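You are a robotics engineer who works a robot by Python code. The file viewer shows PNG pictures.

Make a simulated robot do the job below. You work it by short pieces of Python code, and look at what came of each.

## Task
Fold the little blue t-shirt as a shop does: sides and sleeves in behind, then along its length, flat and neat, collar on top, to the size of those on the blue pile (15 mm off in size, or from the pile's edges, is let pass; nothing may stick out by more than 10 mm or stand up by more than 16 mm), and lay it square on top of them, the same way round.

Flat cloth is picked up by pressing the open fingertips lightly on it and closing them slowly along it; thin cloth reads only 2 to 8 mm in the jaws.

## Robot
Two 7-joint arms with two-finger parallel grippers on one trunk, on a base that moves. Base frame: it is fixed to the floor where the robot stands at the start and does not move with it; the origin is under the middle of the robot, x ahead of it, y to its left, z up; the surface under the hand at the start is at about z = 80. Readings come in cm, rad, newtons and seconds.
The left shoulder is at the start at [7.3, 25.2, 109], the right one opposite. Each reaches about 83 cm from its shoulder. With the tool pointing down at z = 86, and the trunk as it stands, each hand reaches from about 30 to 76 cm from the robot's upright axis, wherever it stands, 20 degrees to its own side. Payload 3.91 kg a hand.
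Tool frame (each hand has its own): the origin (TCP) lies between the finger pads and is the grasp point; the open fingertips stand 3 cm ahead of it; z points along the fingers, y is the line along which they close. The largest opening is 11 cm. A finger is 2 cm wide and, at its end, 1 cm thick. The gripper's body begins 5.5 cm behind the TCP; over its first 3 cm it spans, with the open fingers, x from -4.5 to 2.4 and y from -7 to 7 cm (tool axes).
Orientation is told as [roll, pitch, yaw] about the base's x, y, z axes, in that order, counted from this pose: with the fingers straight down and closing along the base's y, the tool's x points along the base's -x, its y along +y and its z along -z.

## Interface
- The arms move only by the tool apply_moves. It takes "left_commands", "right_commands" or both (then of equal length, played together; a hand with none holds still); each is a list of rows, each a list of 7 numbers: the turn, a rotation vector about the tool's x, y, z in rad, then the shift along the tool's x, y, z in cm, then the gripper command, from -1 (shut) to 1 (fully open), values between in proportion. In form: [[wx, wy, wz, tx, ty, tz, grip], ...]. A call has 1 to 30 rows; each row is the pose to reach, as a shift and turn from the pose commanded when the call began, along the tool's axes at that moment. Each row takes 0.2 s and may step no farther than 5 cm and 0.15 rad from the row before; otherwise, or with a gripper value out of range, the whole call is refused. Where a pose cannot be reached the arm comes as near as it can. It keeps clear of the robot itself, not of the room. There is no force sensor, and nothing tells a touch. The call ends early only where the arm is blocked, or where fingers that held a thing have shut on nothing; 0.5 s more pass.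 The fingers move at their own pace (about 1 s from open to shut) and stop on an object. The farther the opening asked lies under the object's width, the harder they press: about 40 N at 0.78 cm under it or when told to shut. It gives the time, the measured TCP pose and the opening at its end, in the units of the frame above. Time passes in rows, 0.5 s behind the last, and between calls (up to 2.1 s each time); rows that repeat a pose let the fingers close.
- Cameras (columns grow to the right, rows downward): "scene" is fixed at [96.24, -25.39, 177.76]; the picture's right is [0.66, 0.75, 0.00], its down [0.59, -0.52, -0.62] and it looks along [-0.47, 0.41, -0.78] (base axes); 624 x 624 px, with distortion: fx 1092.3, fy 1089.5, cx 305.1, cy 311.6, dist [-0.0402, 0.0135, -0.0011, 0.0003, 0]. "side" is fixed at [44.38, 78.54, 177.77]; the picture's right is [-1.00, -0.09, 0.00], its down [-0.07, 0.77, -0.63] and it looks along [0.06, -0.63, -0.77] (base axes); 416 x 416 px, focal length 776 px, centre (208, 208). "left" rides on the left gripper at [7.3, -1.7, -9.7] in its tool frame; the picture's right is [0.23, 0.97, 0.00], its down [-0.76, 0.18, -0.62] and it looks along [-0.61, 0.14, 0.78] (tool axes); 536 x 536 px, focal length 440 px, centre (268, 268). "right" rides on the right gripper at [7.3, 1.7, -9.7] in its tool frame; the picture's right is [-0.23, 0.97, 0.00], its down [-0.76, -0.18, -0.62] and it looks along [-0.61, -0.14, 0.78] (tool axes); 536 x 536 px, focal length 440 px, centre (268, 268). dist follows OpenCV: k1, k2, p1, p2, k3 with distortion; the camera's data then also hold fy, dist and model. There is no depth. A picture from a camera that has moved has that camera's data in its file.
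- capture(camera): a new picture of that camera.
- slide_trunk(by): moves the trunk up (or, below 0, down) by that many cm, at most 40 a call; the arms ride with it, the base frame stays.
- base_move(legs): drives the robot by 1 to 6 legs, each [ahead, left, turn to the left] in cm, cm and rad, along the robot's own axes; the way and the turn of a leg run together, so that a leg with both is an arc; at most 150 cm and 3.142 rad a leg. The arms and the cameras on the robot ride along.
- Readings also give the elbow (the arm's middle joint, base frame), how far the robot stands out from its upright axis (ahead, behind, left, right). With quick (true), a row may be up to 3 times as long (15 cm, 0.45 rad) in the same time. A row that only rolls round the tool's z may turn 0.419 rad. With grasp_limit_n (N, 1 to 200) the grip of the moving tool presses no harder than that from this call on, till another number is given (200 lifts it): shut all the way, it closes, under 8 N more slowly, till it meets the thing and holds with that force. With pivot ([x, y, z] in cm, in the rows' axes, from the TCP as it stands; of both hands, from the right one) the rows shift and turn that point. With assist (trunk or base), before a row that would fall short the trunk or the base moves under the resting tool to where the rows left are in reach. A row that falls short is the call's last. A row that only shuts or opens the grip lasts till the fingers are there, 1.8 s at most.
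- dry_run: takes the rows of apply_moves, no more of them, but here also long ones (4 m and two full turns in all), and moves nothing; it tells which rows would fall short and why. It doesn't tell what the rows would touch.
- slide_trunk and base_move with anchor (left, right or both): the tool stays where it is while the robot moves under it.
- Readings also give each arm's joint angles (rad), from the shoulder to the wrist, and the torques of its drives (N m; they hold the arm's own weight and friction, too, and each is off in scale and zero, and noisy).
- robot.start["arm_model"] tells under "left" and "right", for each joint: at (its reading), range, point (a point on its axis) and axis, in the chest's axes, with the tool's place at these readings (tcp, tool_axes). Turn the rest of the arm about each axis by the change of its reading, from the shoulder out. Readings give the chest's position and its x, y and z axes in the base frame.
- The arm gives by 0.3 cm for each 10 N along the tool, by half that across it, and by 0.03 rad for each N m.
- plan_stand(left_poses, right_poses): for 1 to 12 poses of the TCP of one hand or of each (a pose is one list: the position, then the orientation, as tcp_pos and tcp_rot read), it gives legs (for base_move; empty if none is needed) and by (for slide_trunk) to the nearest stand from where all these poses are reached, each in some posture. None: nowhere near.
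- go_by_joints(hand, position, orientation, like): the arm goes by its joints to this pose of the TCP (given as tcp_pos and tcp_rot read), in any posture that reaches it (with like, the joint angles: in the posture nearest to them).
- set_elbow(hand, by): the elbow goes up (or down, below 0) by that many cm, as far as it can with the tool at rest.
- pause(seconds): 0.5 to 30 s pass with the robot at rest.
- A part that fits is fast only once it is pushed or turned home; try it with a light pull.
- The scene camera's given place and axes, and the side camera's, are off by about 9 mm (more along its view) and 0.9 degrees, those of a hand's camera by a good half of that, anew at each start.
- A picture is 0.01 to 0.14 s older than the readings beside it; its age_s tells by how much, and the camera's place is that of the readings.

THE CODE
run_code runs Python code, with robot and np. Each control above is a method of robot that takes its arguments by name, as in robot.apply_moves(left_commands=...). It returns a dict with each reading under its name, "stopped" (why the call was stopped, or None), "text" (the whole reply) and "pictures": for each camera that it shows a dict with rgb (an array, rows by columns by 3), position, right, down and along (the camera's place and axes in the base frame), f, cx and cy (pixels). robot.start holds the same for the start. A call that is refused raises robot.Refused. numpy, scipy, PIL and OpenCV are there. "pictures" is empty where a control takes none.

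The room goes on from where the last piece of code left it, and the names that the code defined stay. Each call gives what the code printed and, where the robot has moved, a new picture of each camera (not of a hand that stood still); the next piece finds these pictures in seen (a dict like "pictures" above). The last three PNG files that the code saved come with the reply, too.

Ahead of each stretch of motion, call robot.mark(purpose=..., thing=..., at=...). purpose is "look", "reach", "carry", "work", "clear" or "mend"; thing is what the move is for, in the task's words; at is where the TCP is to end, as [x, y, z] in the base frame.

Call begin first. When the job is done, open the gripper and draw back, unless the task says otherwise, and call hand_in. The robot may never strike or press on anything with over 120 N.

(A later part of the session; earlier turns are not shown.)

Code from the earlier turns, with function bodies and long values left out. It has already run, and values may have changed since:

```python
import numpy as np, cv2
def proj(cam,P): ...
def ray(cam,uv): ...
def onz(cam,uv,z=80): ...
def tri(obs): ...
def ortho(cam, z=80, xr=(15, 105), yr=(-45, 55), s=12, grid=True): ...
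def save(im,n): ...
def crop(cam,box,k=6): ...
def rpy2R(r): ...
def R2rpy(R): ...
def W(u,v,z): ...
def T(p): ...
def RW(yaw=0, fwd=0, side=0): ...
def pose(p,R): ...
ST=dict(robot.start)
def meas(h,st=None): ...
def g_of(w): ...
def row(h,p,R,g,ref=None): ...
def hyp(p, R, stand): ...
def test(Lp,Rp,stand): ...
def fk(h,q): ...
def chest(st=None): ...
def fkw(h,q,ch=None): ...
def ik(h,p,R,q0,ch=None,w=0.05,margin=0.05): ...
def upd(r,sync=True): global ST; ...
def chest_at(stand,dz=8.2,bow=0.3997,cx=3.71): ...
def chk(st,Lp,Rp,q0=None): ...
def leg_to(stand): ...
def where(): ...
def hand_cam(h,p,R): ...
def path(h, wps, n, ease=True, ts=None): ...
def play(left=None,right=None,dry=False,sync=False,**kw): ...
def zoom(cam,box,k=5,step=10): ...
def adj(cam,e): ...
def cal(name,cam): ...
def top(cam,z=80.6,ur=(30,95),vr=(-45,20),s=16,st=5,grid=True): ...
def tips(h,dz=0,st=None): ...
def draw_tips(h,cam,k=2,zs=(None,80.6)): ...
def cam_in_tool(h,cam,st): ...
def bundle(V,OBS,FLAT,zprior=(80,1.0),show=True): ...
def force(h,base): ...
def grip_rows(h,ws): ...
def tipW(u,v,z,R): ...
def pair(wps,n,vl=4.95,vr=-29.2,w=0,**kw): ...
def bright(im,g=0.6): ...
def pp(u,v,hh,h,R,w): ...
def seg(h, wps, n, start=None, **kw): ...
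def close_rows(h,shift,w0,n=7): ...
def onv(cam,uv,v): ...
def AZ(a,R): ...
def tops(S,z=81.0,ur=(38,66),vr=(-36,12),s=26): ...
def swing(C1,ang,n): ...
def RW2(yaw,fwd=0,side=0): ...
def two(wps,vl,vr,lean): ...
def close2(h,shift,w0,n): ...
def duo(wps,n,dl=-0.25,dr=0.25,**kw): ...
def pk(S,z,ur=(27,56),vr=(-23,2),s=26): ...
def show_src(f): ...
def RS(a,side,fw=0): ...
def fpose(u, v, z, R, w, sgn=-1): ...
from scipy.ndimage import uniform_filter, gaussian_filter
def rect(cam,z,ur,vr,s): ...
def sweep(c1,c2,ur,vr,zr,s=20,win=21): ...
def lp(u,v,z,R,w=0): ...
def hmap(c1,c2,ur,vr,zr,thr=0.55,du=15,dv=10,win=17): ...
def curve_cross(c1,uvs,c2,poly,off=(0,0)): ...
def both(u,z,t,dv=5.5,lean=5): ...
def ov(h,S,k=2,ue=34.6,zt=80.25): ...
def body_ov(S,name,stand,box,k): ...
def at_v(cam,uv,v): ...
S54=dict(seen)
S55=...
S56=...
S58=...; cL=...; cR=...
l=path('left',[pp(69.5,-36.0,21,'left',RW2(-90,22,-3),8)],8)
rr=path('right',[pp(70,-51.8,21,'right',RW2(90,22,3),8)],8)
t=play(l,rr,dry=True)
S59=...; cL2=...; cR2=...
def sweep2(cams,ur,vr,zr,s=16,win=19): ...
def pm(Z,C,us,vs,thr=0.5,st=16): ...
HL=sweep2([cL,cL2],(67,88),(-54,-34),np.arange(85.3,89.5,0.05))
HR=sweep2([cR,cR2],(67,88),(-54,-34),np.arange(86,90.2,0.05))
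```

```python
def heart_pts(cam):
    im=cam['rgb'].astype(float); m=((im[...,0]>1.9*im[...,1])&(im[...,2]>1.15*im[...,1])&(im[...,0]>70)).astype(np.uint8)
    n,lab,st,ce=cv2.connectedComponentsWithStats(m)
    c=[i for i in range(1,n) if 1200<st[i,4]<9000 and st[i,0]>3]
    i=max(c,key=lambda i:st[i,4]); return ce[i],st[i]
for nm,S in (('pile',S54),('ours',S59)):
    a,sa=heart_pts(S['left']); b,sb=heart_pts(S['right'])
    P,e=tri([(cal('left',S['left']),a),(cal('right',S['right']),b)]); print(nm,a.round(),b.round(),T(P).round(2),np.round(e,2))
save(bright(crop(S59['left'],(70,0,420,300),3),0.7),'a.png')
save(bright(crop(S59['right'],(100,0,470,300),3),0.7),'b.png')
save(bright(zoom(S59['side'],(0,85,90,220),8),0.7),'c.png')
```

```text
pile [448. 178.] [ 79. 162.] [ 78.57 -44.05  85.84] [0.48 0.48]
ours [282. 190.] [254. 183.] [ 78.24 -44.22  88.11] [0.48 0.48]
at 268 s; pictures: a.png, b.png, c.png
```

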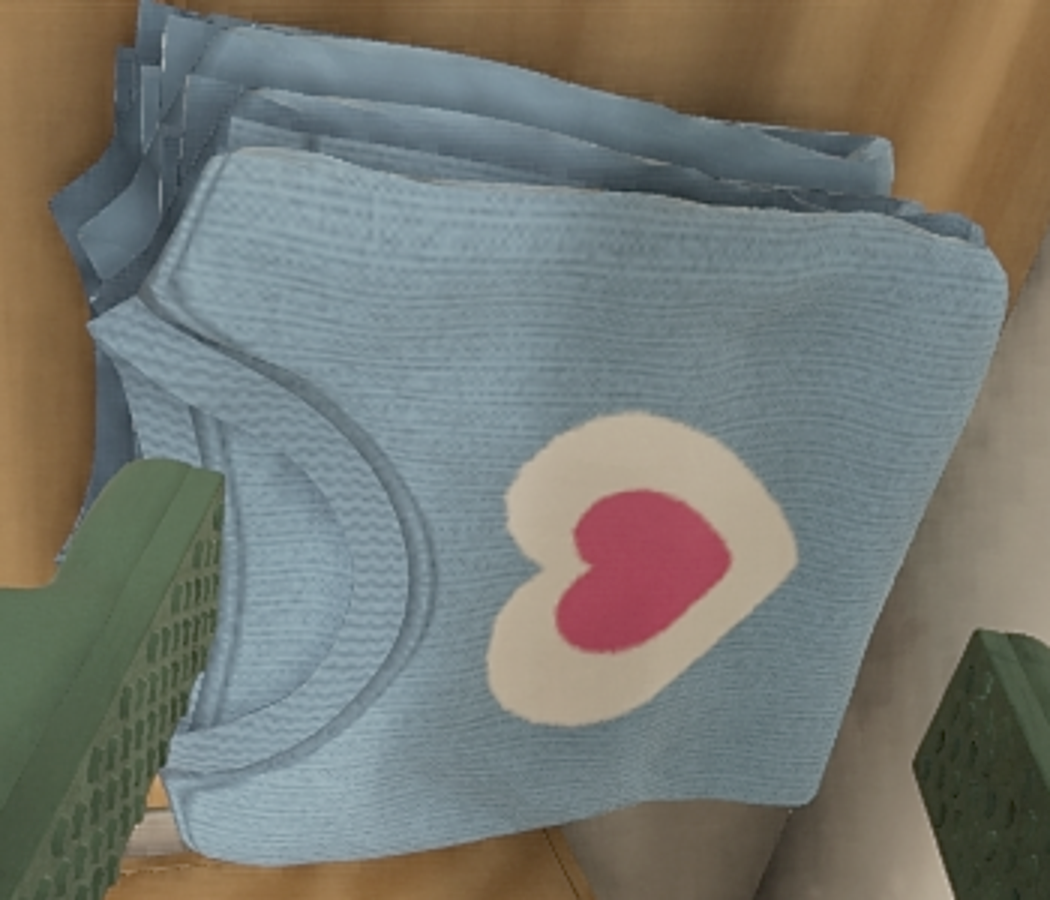

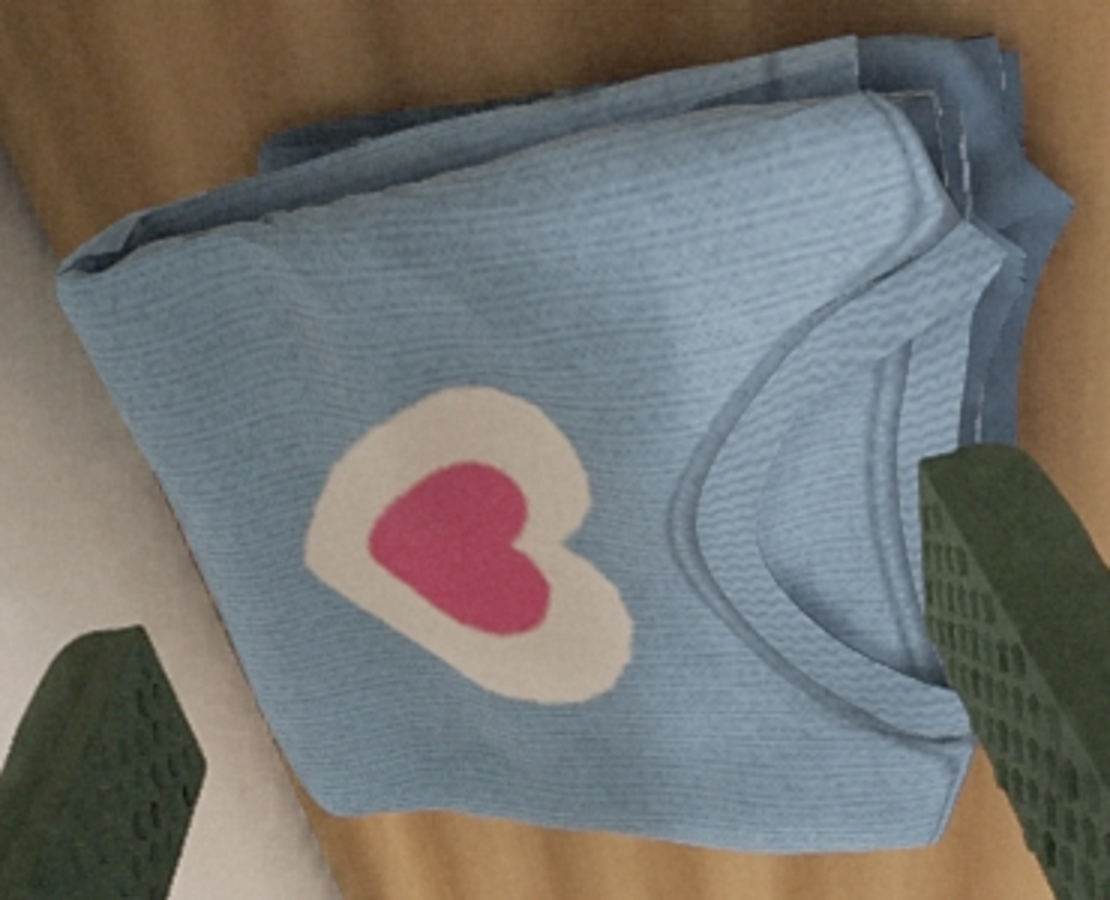

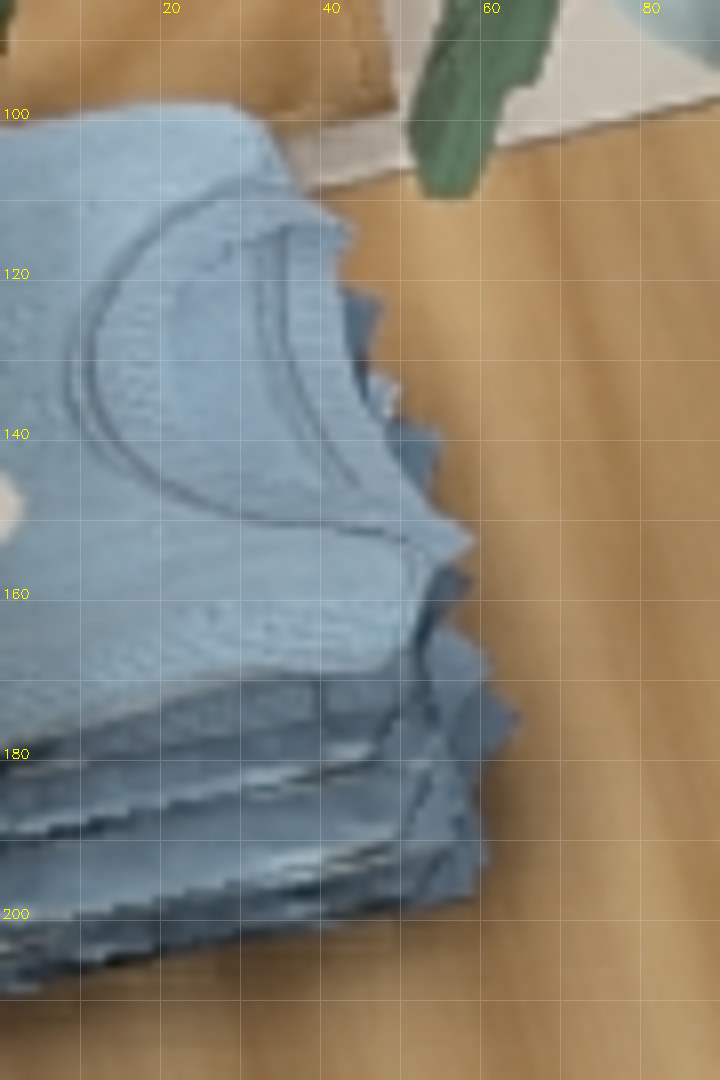

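```python
L4,R4,L6,R6=[cal(h,S[h]) for S in (S54,S56) for h in ('left','right')]
print('pile')
for nm,ob in {'far right':[(L4,(470,260)),(R6,(139,125))],'far left':[(R4,(64,254)),(L6,(399,121))]}.items():
    P,e=tri(ob); print(' ',nm,T(P).round(1),np.round(e,2))
print('ours')
for nm,ob in {'far right':[(cL2,(341,267)),(cR2,(120,92))],'far left':[(cL2,(404,90)),(cR2,(209,271))],'shoulder L':[(cL2,(143,52)),(cR2,(413,281))],'shoulder R':[(cL2,(133,285)),(cR2,(390,32))]}.items():
    P,e=tri(ob); print(' ',nm,T(P).round(1),np.round(e,2))
cd=cal('side',S59['side'])
for nm,ob in {'collar L':[(cL2,(100,108)),(cd,(59,152))],'collar R':[(cR2,(435,85)),(cd,(44.5,113))],'hem L':[(cL2,(147,39)),(cd,(50,176))]}.items():
    P,e=tri(ob); print(' ',nm,T(P).round(1),np.round(e,2))
for z in (85.6,86.0,86.5): print('hem R',z,T(onz(cR2,(385,13),z)).round(1),T(onz(cR2,(385,29),z+0.3)).round(1), 'mid',T(onz(cR2,(270,33),z)).round(1))
ur=(63,91); vr=(-56,-31)
save(bright(np.vstack([np.hstack([top(R4,85.5,ur,vr,20,1),top(R6,85.5,ur,vr,20,1),top(cR2,85.9,ur,vr,20,1)])]),0.6),'a.png')
```

```text
pile
  far right [ 85.2 -51.6  85.4] [0.42 0.42]
  far left [ 84.8 -35.9  85.8] [0.4 0.4]
ours
  far right [ 85.5 -51.8  89.3] [0.37 0.37]
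  far left [ 84.4 -36.1  89.3] [0.59 0.59]
  shoulder L [ 67.9 -35.7  88.1] [0.21 0.21]
  shoulder R [ 68.3 -52.7  87.7] [0.65 0.65]
  collar L [ 66.  -39.7  86.2] [0.25 0.25]
  collar R [ 66.8 -49.3  86.7] [0.09 0.09]
  hem L [ 68.6 -36.1  85. ] [0.11 0.11]
hem R 85.6 [ 69.6 -53.   85.6] [ 69.5 -52.3  85.9] mid [ 76.3 -52.9  85.6]
hem R 86.0 [ 69.5 -53.1  86. ] [ 69.5 -52.4  86.3] mid [ 76.1 -53.   86. ]
hem R 86.5 [ 69.4 -53.2  86.5] [ 69.4 -52.5  86.8] mid [ 75.9 -53.1  86.5]
at 268 s; pictures: a.png
```

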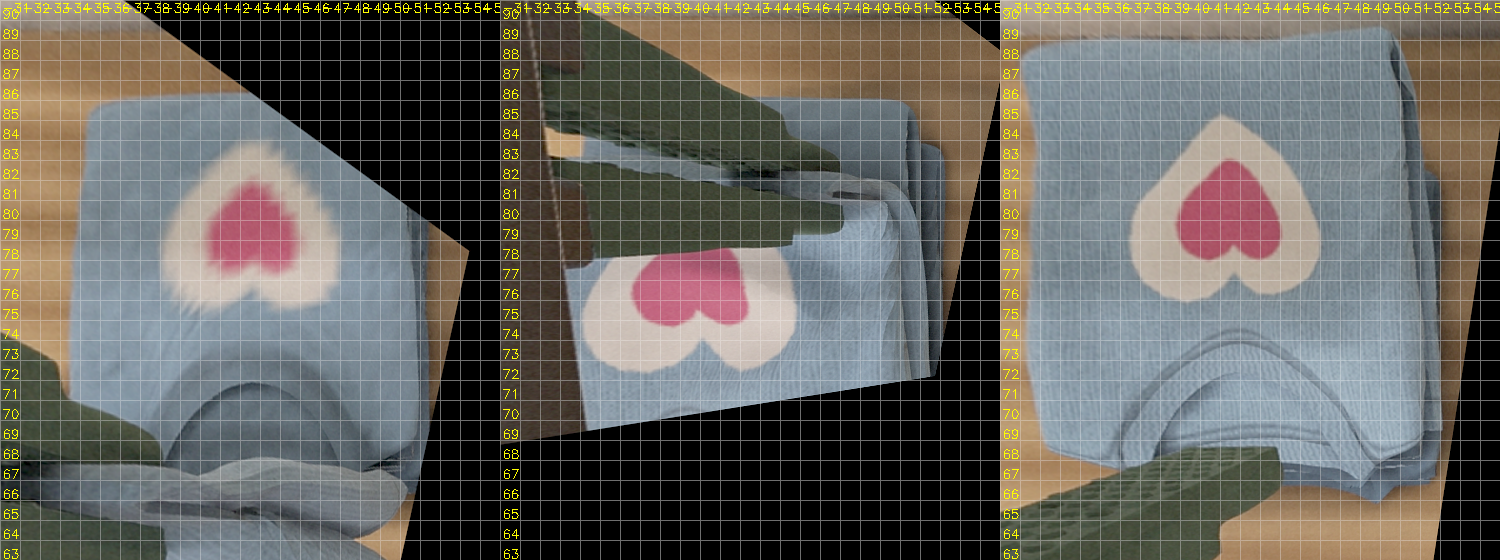

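```python
P,e=tri([(L4,(409,327)),(cL,(231,337)),(cL2,(281,313))]); print('lid corner',T(P).round(1),np.round(e,2))
v=T(P)[1]; print([at_v(c,uv,v).round(1) for c,uv in [(L4,(452,398)),(cL,(250,369)),(cL2,(340,381))]])
R_=RW2(90,12,5); p_=pp(84.35,-50.4,6.0,'right',R_,0)[0]
print('right camera housing',T(p_+R_@np.array([8.2,1.5,-10.9])).round(1))
save(bright(crop(S58['right'],(140,0,400,140),4),0.6),'a.png'); save(bright(crop(S58['left'],(150,0,410,140),4),0.6),'b.png')
```

```text
lid corner [ 83.2 -61.1  86. ] [0.05 0.02 0.07]
[array([ 85.3, -61.1,  93.9]), array([ 84.2, -61.1,  89.3]), array([ 85.5, -61.1,  94.9])]
right camera housing [ 80.2 -59.8  99. ]
at 268 s; pictures: a.png, b.png
```

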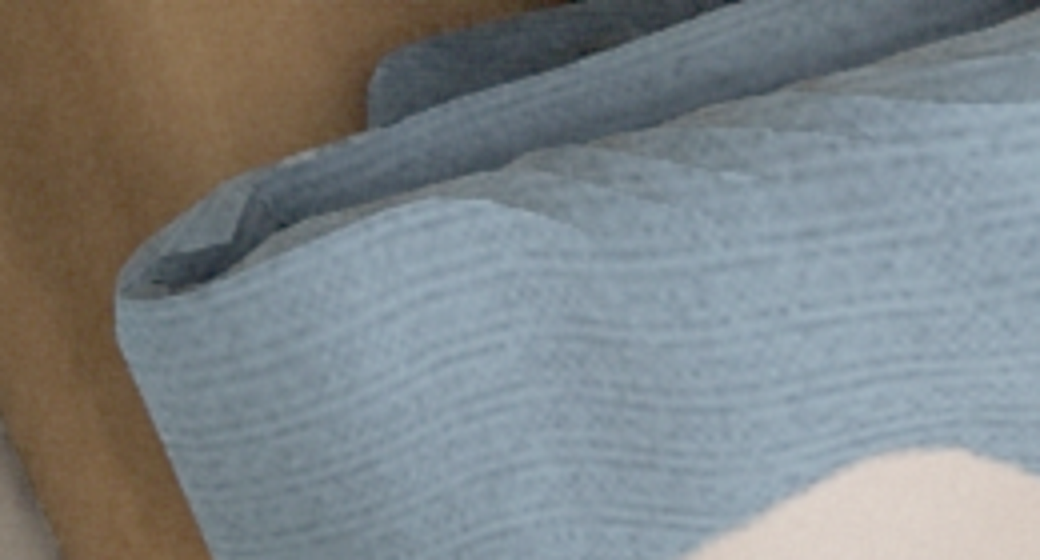

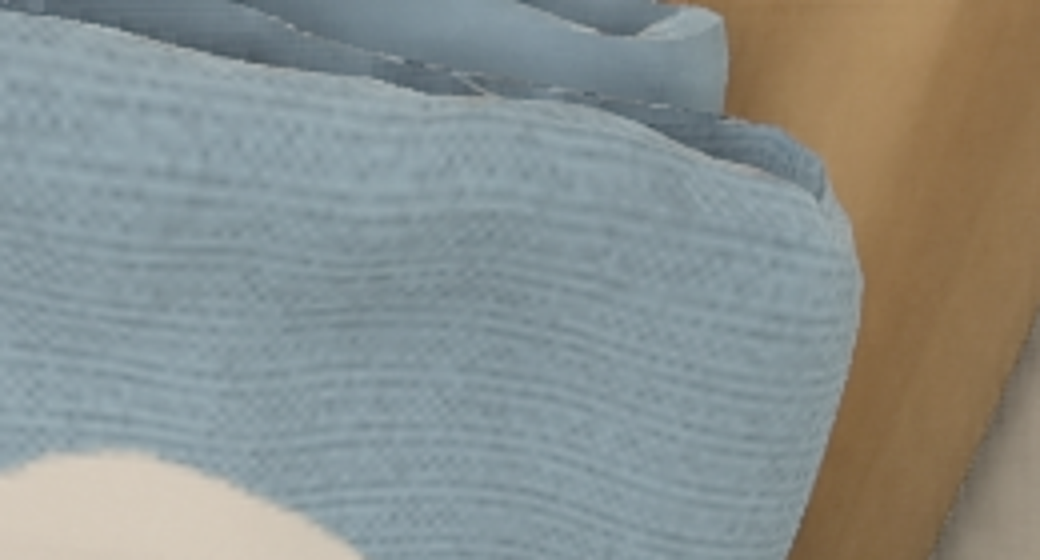

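```python
VL,VR=-37.9,-50.1
robot.mark(purpose='work',thing='fold of the blue t-shirt, pat it flat',at=[float(x) for x in W(83.6,-44,89.5)])
l,rr=duo([(80.5,0,13.5,14,1.0),(83.5,0,9.0,11,0),(84.1,0,6.45,10,0)],15,ts=[0.45,0.72,1])
t=play(l,rr,dry=True)
if 'every row' in t:
    r=play(l[:11],rr[:11]) if False else None
    B=dict(ST)
    r=play(l,rr); where()
    S60={k:robot.capture(camera=k)['pictures'][k] for k in ['side','left','right']}
```

```text
every row is in reach
stand [ 17.8 -43.2] 0.2
left [ 83.26 -37.68  89.55] cmd [ 83.33 -37.64  89.25] z-axis [ 0.17 -0.09 -0.98] w 0.0 q [1.744, 0.115, -1.414, 0.883, 1.255, -1.34, -0.819] tq [25.31, 0.14, 3.11, 2.95, -0.03, 0.15, 0.05]
right [ 83.81 -50.39  90.16] cmd [ 83.83 -50.36  89.89] z-axis [ 0.17  0.09 -0.98] w 0.0 q [1.759, 0.148, -1.424, 0.892, 1.281, -1.34, -0.836] tq [18.75, -1.55, 2.68, 2.98, 0.43, -0.57, -0.15]
at 271 s; pictures: scene, right, left, side
```

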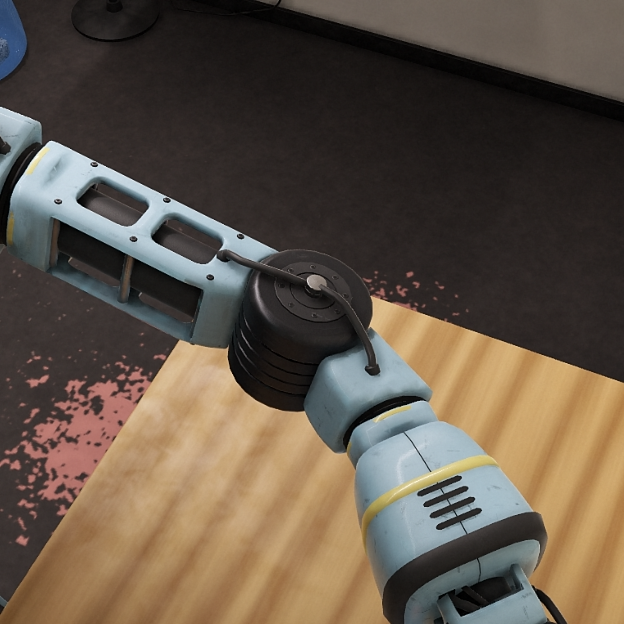

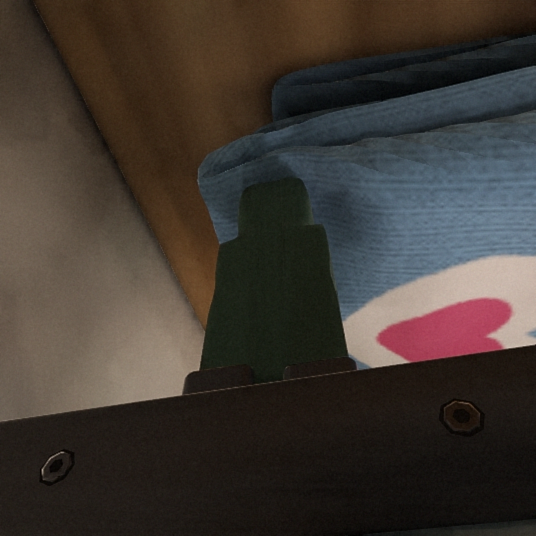

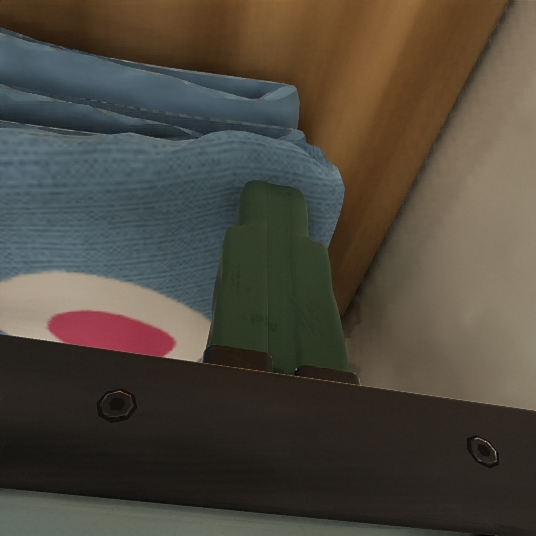

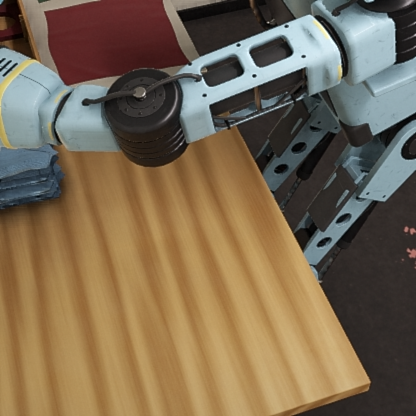

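```python
VL,VR=-38.35,-49.45
robot.mark(purpose='clear',thing='folded blue t-shirt on the pile',at=[float(x) for x in W(68.6,-43.9,104)])
l=path('left',[pp(83.85,-37.9,9.6,'left',RW2(-90,10,-5),0.3),pp(78.75,-37.6,17,'left',RW2(-90,14,-5),6.5)],9)
rr=path('right',[pp(84.35,-50.1,9.6,'right',RW2(90,10,5),0.3),pp(79.25,-50.3,17,'right',RW2(90,14,5),6.5)],9)
r=play(l,rr)
S61={k:robot.capture(camera=k)['pictures'][k] for k in ['side','left','right']}
l=path('left',[pp(69.5,-36.0,21,'left',RW2(-90,22,-3),10)],7)
rr=path('right',[pp(70,-51.8,21,'right',RW2(90,22,3),10)],7)
r=play(l,rr); where()
S62={k:robot.capture(camera=k)['pictures'][k] for k in ['side','left','right']}
cL3,cR3,cL4,cR4=[cal(h,S[h]) for S in (S61,S62) for h in ('left','right')]
print('left'); HL2=sweep2([cL3,cL4],(67,88),(-54,-34),np.arange(85.3,89.5,0.05)); pm(*HL2)
print('right'); HR2=sweep2([cR3,cR4],(67,88),(-54,-34),np.arange(86,90.2,0.05)); pm(*HR2)
ur=(63,91); vr=(-56,-31)
save(bright(np.hstack([top(cL4,87.5,ur,vr,24,1),top(cR4,88.3,ur,vr,24,1)]),0.65),'a.png')
```

```text
stand [ 17.8 -43.2] 0.2
left [ 68.38 -35.9  103.64] cmd [ 68.38 -35.84 103.64] z-axis [ 0.37 -0.05 -0.93] w 10.01 q [1.923, 0.478, -1.393, 1.909, 1.21, -1.618, -0.195] tq [24.06, 0.07, 6.23, 0.47, -0.17, -0.03, -0.04]
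right [ 68.9  -52.03 104.28] cmd [ 68.88 -51.96 104.28] z-axis [ 0.37  0.05 -0.93] w 10.01 q [1.951, 0.52, -1.407, 1.913, 1.239, -1.595, -0.218] tq [16.45, -0.24, 5.55, 2.0, -0.07, -0.34, 0.02]
left
      -34.5 -35.5 -36.5 -37.5 -38.5 -39.5 -40.5 -41.5 -42.5 -43.5 -44.5 -45.5 -46.5 -47.5 -48.5 -49.5 -50.5 -51.5 -52.5 -53.5
 87.5  88.3  86.1  88.2  88.2  88.2  86.8  86.7  86.7  86.7  86.6  86.7  86.7  86.9  86.9  86.7  86.9  89.5  89.5     .  89.2
 86.5     .     .  86.8  86.8  86.8  87.0  87.1  87.1  87.1  87.1  87.1  87.1  87.2  87.2  87.3  87.2  87.1  87.5  87.4  87.2
 85.5     .  86.8  86.8  86.9  87.1  87.2  87.3  87.4  87.3  87.3  87.3  87.2  87.2  87.3  87.3  87.4  87.5  87.6  87.7  87.3
 84.5     .  86.8  86.6  87.6  87.5  87.5  87.5  87.5  87.5  87.6  87.6  87.7  87.8  87.8  87.7  87.6  87.6  87.6  87.8  87.2
 83.5  88.4  87.5  87.6  87.6  87.4  87.3  87.3  87.3  87.3  87.3  87.3  87.6  87.7  87.6  87.5  87.5  87.4  88.1  88.0  87.2
 82.5  85.5  86.8  87.6  87.5  87.3  87.2  87.1  87.1  87.1  87.1  87.2  87.3  87.4  87.5  87.4  87.3  87.3  88.2  87.8  87.2
 81.5     .  87.2  87.7  87.5  87.2  87.1  87.1  87.1  87.1  87.1  87.1  87.1  87.4  87.5  87.6  87.4  88.7  88.4  88.0  87.4
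 80.5     .  87.5  86.8  87.6  87.4  87.2  87.1  87.1  87.1  87.1  87.1  87.2  87.4  87.5  87.8  87.9  89.0  88.1  88.2  87.6
 79.5  89.2  88.1  86.8  87.8  87.4  87.3  87.2  87.2  87.3  87.2  87.6  87.3  87.4  87.6  87.8  86.2  89.2  88.9  88.3  87.6
 78.5  89.5  88.2  86.9  87.8  87.6  87.4  87.3  87.3  87.4  86.9  85.5  87.9  87.5  87.4  87.5  86.7  88.1  88.7  88.3  86.7
 77.5  88.4  86.5  86.6  87.9  87.7  87.5  87.4  87.4  87.4  87.1  87.0  87.0  87.3  87.4  88.0  88.0  88.1  88.6  88.0  87.6
 76.5  88.0  87.1  86.4  88.0  87.7  87.5  87.6  86.8     .     .  87.1     .     .  88.6  88.1  87.9  89.2  88.5  88.1  87.9
 75.5  89.1  88.3  86.7  88.0  87.7  87.5  87.6  87.4     .     .     .     .     .     .     .     .     .  88.8  88.6  87.9
 74.5     .  89.1  88.0  87.9  87.6  87.6  87.6  87.4     .     .     .     .     .     .     .     .     .     .     .     .
 73.5     .  89.0  88.1  88.0  87.7  87.6  87.5  87.4  87.2  87.2  87.3     .     .     .     .     .     .     .     .     .
 72.5     .  88.8  88.1  88.1  87.7  87.6  87.4  87.3  87.2  87.2  87.3  87.4     .     .     .     .     .     .     .     .
 71.5     .  89.0  88.2  88.1  87.8  87.5  87.3  87.2  87.1  87.2  87.3  87.6  88.4  88.1     .     .     .     .     .     .
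 70.5     .     .  87.0  88.1  87.9  87.4  87.2  87.1  87.0  87.1  86.7  86.7  87.7  87.7  87.7     .     .     .     .     .
 69.5     .     .     .     .     .     .     .  87.0  87.0  86.5  86.4  86.5  86.7  87.0  87.5  87.6  86.0     .     .     .
 68.5     .     .     .     .     .     .     .     .  87.4  88.3  88.6  88.8  88.8  86.8  86.9  87.4  87.3  87.1  87.4  87.4
 67.5     .     .     .     .     .     .     .     .     .     .     .     .     .     .     .     .  88.7     .     .  87.2
right
      -34.5 -35.5 -36.5 -37.5 -38.5 -39.5 -40.5 -41.5 -42.5 -43.5 -44.5 -45.5 -46.5 -47.5 -48.5 -49.5 -50.5 -51.5 -52.5 -53.5
 87.5     .  86.9     .     .     .  88.4  88.5  88.5  88.5  88.5  88.5  90.1  88.4  88.5  88.5  88.6  86.0  86.5     .     .
 86.5     .     .     .     .  88.7  88.6  88.6  88.6  88.6  88.6  88.6  88.7  88.7  88.8  88.9  88.9  89.0  87.6  87.3     .
 85.5  87.2     .     .     .     .  88.9     .  88.8     .     .     .  88.7  88.8     .  88.9  89.0  87.2  87.8  87.8     .
 84.5     .     .     .     .     .     .     .     .     .     .     .     .     .     .     .  87.7  86.4  88.1  87.9  86.1
 83.5     .     .     .     .     .     .     .     .     .  89.0  88.6  88.6     .     .     .     .     .  88.6  88.7     .
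 82.5  86.8  87.1  87.0     .     .     .     .     .  89.0  89.1  88.6  88.6  88.7     .     .     .     .  88.7  86.4     .
 81.5     .     .  87.0     .     .     .     .  89.0  89.2  89.2  88.5  88.4  88.7  88.7     .     .     .  86.0  90.0  87.7
 80.5  87.4     .     .     .     .     .     .  89.2  89.3  89.1  88.4  88.4  88.6  88.8     .     .     .  86.2  86.7  87.9
 79.5  87.4     .     .     .     .  86.2  88.4  89.5  89.5  89.2  89.4  88.4  88.4  88.7  88.8     .     .  86.0  86.7  88.6
 78.5  87.5     .     .  86.3  86.2  86.9  87.6  89.9  90.0  89.6  89.9  88.1  87.4  88.5  88.6     .     .  86.3  87.4     .
 77.5     .     .     .     .  87.4  87.6  88.2  88.2  88.4  88.5  88.2  88.4  88.7  88.7  89.3     .     .  86.5  87.4     .
 76.5     .     .     .     .     .     .     .     .     .  88.4     .  88.4     .  89.0  89.6  90.1     .  86.0  86.0  89.1
 75.5     .     .     .     .     .     .     .  87.3     .  88.3     .     .     .  89.0  89.2     .     .  86.1  88.6     .
 74.5     .     .     .     .     .     .     .  89.4  87.2     .     .     .     .     .     .     .     .  86.2  89.3     .
 73.5  89.3     .     .     .     .     .     .  87.5     .     .  88.6  88.7  88.8     .     .     .     .  86.6  87.0     .
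 72.5     .  89.4  87.6  87.1     .  87.9     .  86.5     .     .     .  88.8  88.8  88.9  88.9     .  87.4  87.4     .     .
 71.5     .     .     .  87.2  88.8     .  89.1     .  88.4  88.4     .     .     .  88.8  88.8     .     .     .     .     .
 70.5  88.7  86.9     .     .     .     .  89.1  88.4  88.4  88.4  87.6  87.4     .     .     .     .     .     .     .     .
 69.5     .     .     .     .     .     .     .  87.7  87.8  87.8  87.8     .     .     .     .     .     .     .     .     .
 68.5     .     .  87.2  87.4     .     .     .     .     .     .     .     .     .     .     .     .     .     .     .     .
 67.5     .     .     .     .     .     .     .     .     .     .     .     .     .     .     .     .     .     .     .     .
at 275 s; pictures: scene, right, left, side, a.png
```

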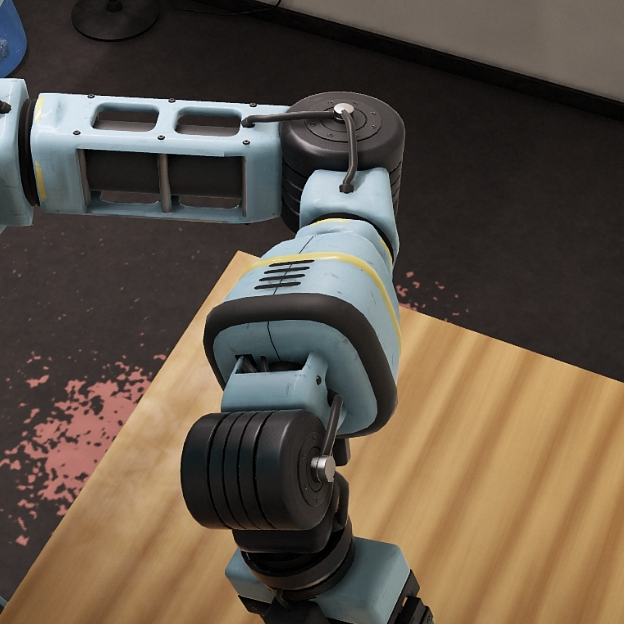

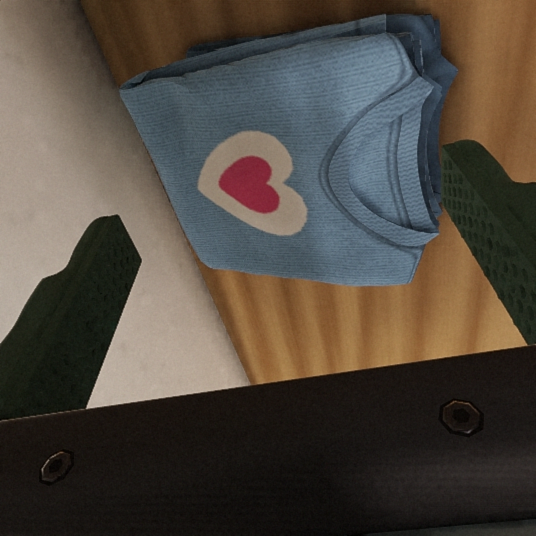

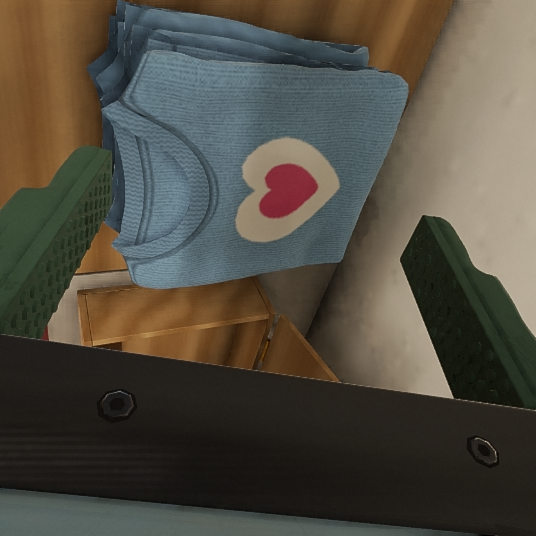

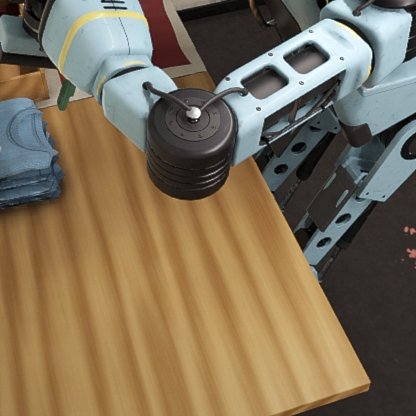

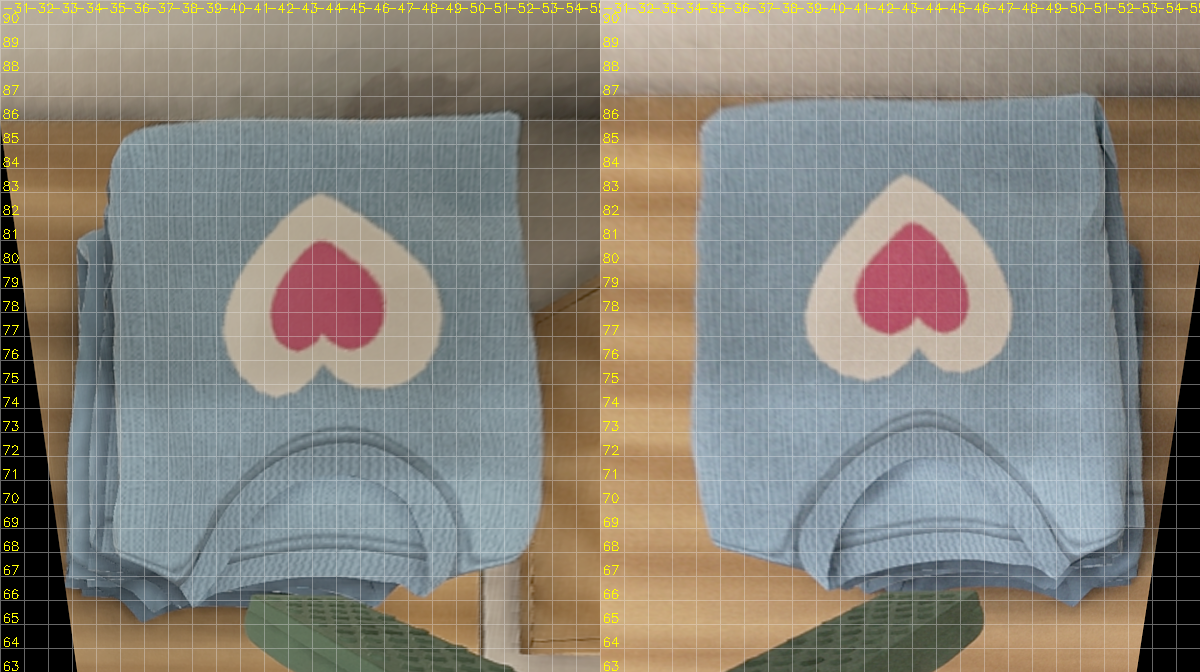

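```python
l=path('left',[pp(58,-33.5,20,'left',RW2(-90,22,-3),10.5)],7)
rr=path('right',[pp(58.5,-54.0,20,'right',RW2(90,22,3),10.5)],7)
t=play(l,rr,dry=True)
if 'every row' in t:
    robot.mark(purpose='clear',thing='folded blue t-shirt on the pile',at=[float(x) for x in (l[-1][0]+rr[-1][0])/2])
    r=play(l,rr); where()
```

```text
every row is in reach
stand [ 17.8 -43.2] 0.2
left [ 56.88 -33.32 102.61] cmd [ 56.88 -33.34 102.64] z-axis [ 0.38 -0.05 -0.93] w 10.39 q [1.901, 0.592, -1.393, 2.346, 1.234, -1.719, 0.112] tq [20.02, 0.25, 5.18, -0.14, -0.16, -0.01, -0.08]
right [ 57.4  -54.19 103.32] cmd [ 57.38 -54.16 103.28] z-axis [ 0.38  0.05 -0.92] w 10.61 q [1.922, 0.632, -1.388, 2.349, 1.255, -1.703, 0.086] tq [13.7, -0.5, 4.68, 1.58, -0.13, -0.44, -0.09]
at 277 s; pictures: scene, right, left, side
```

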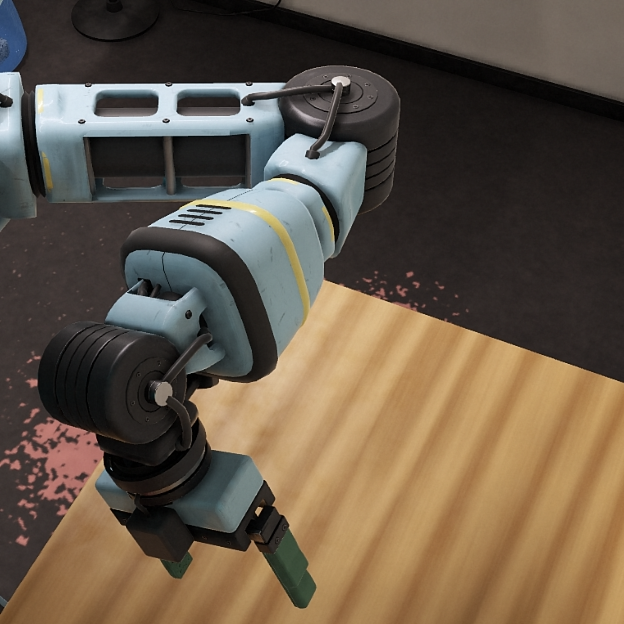

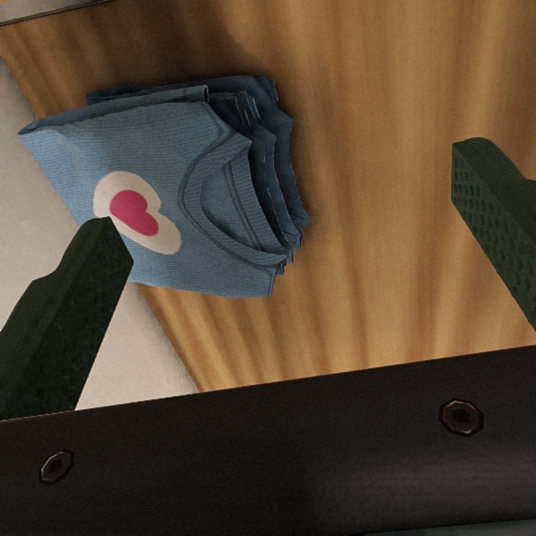

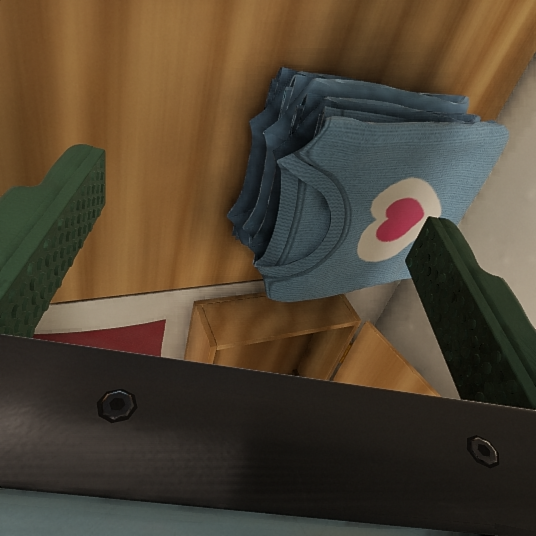

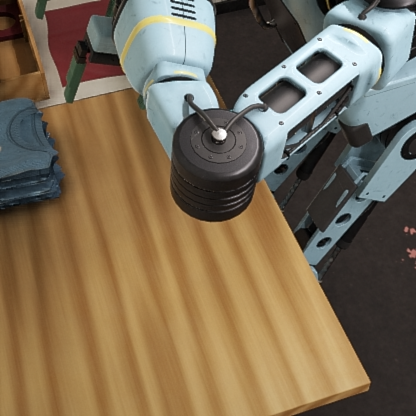

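Request:
hand_in()

```text
Handed in.
```

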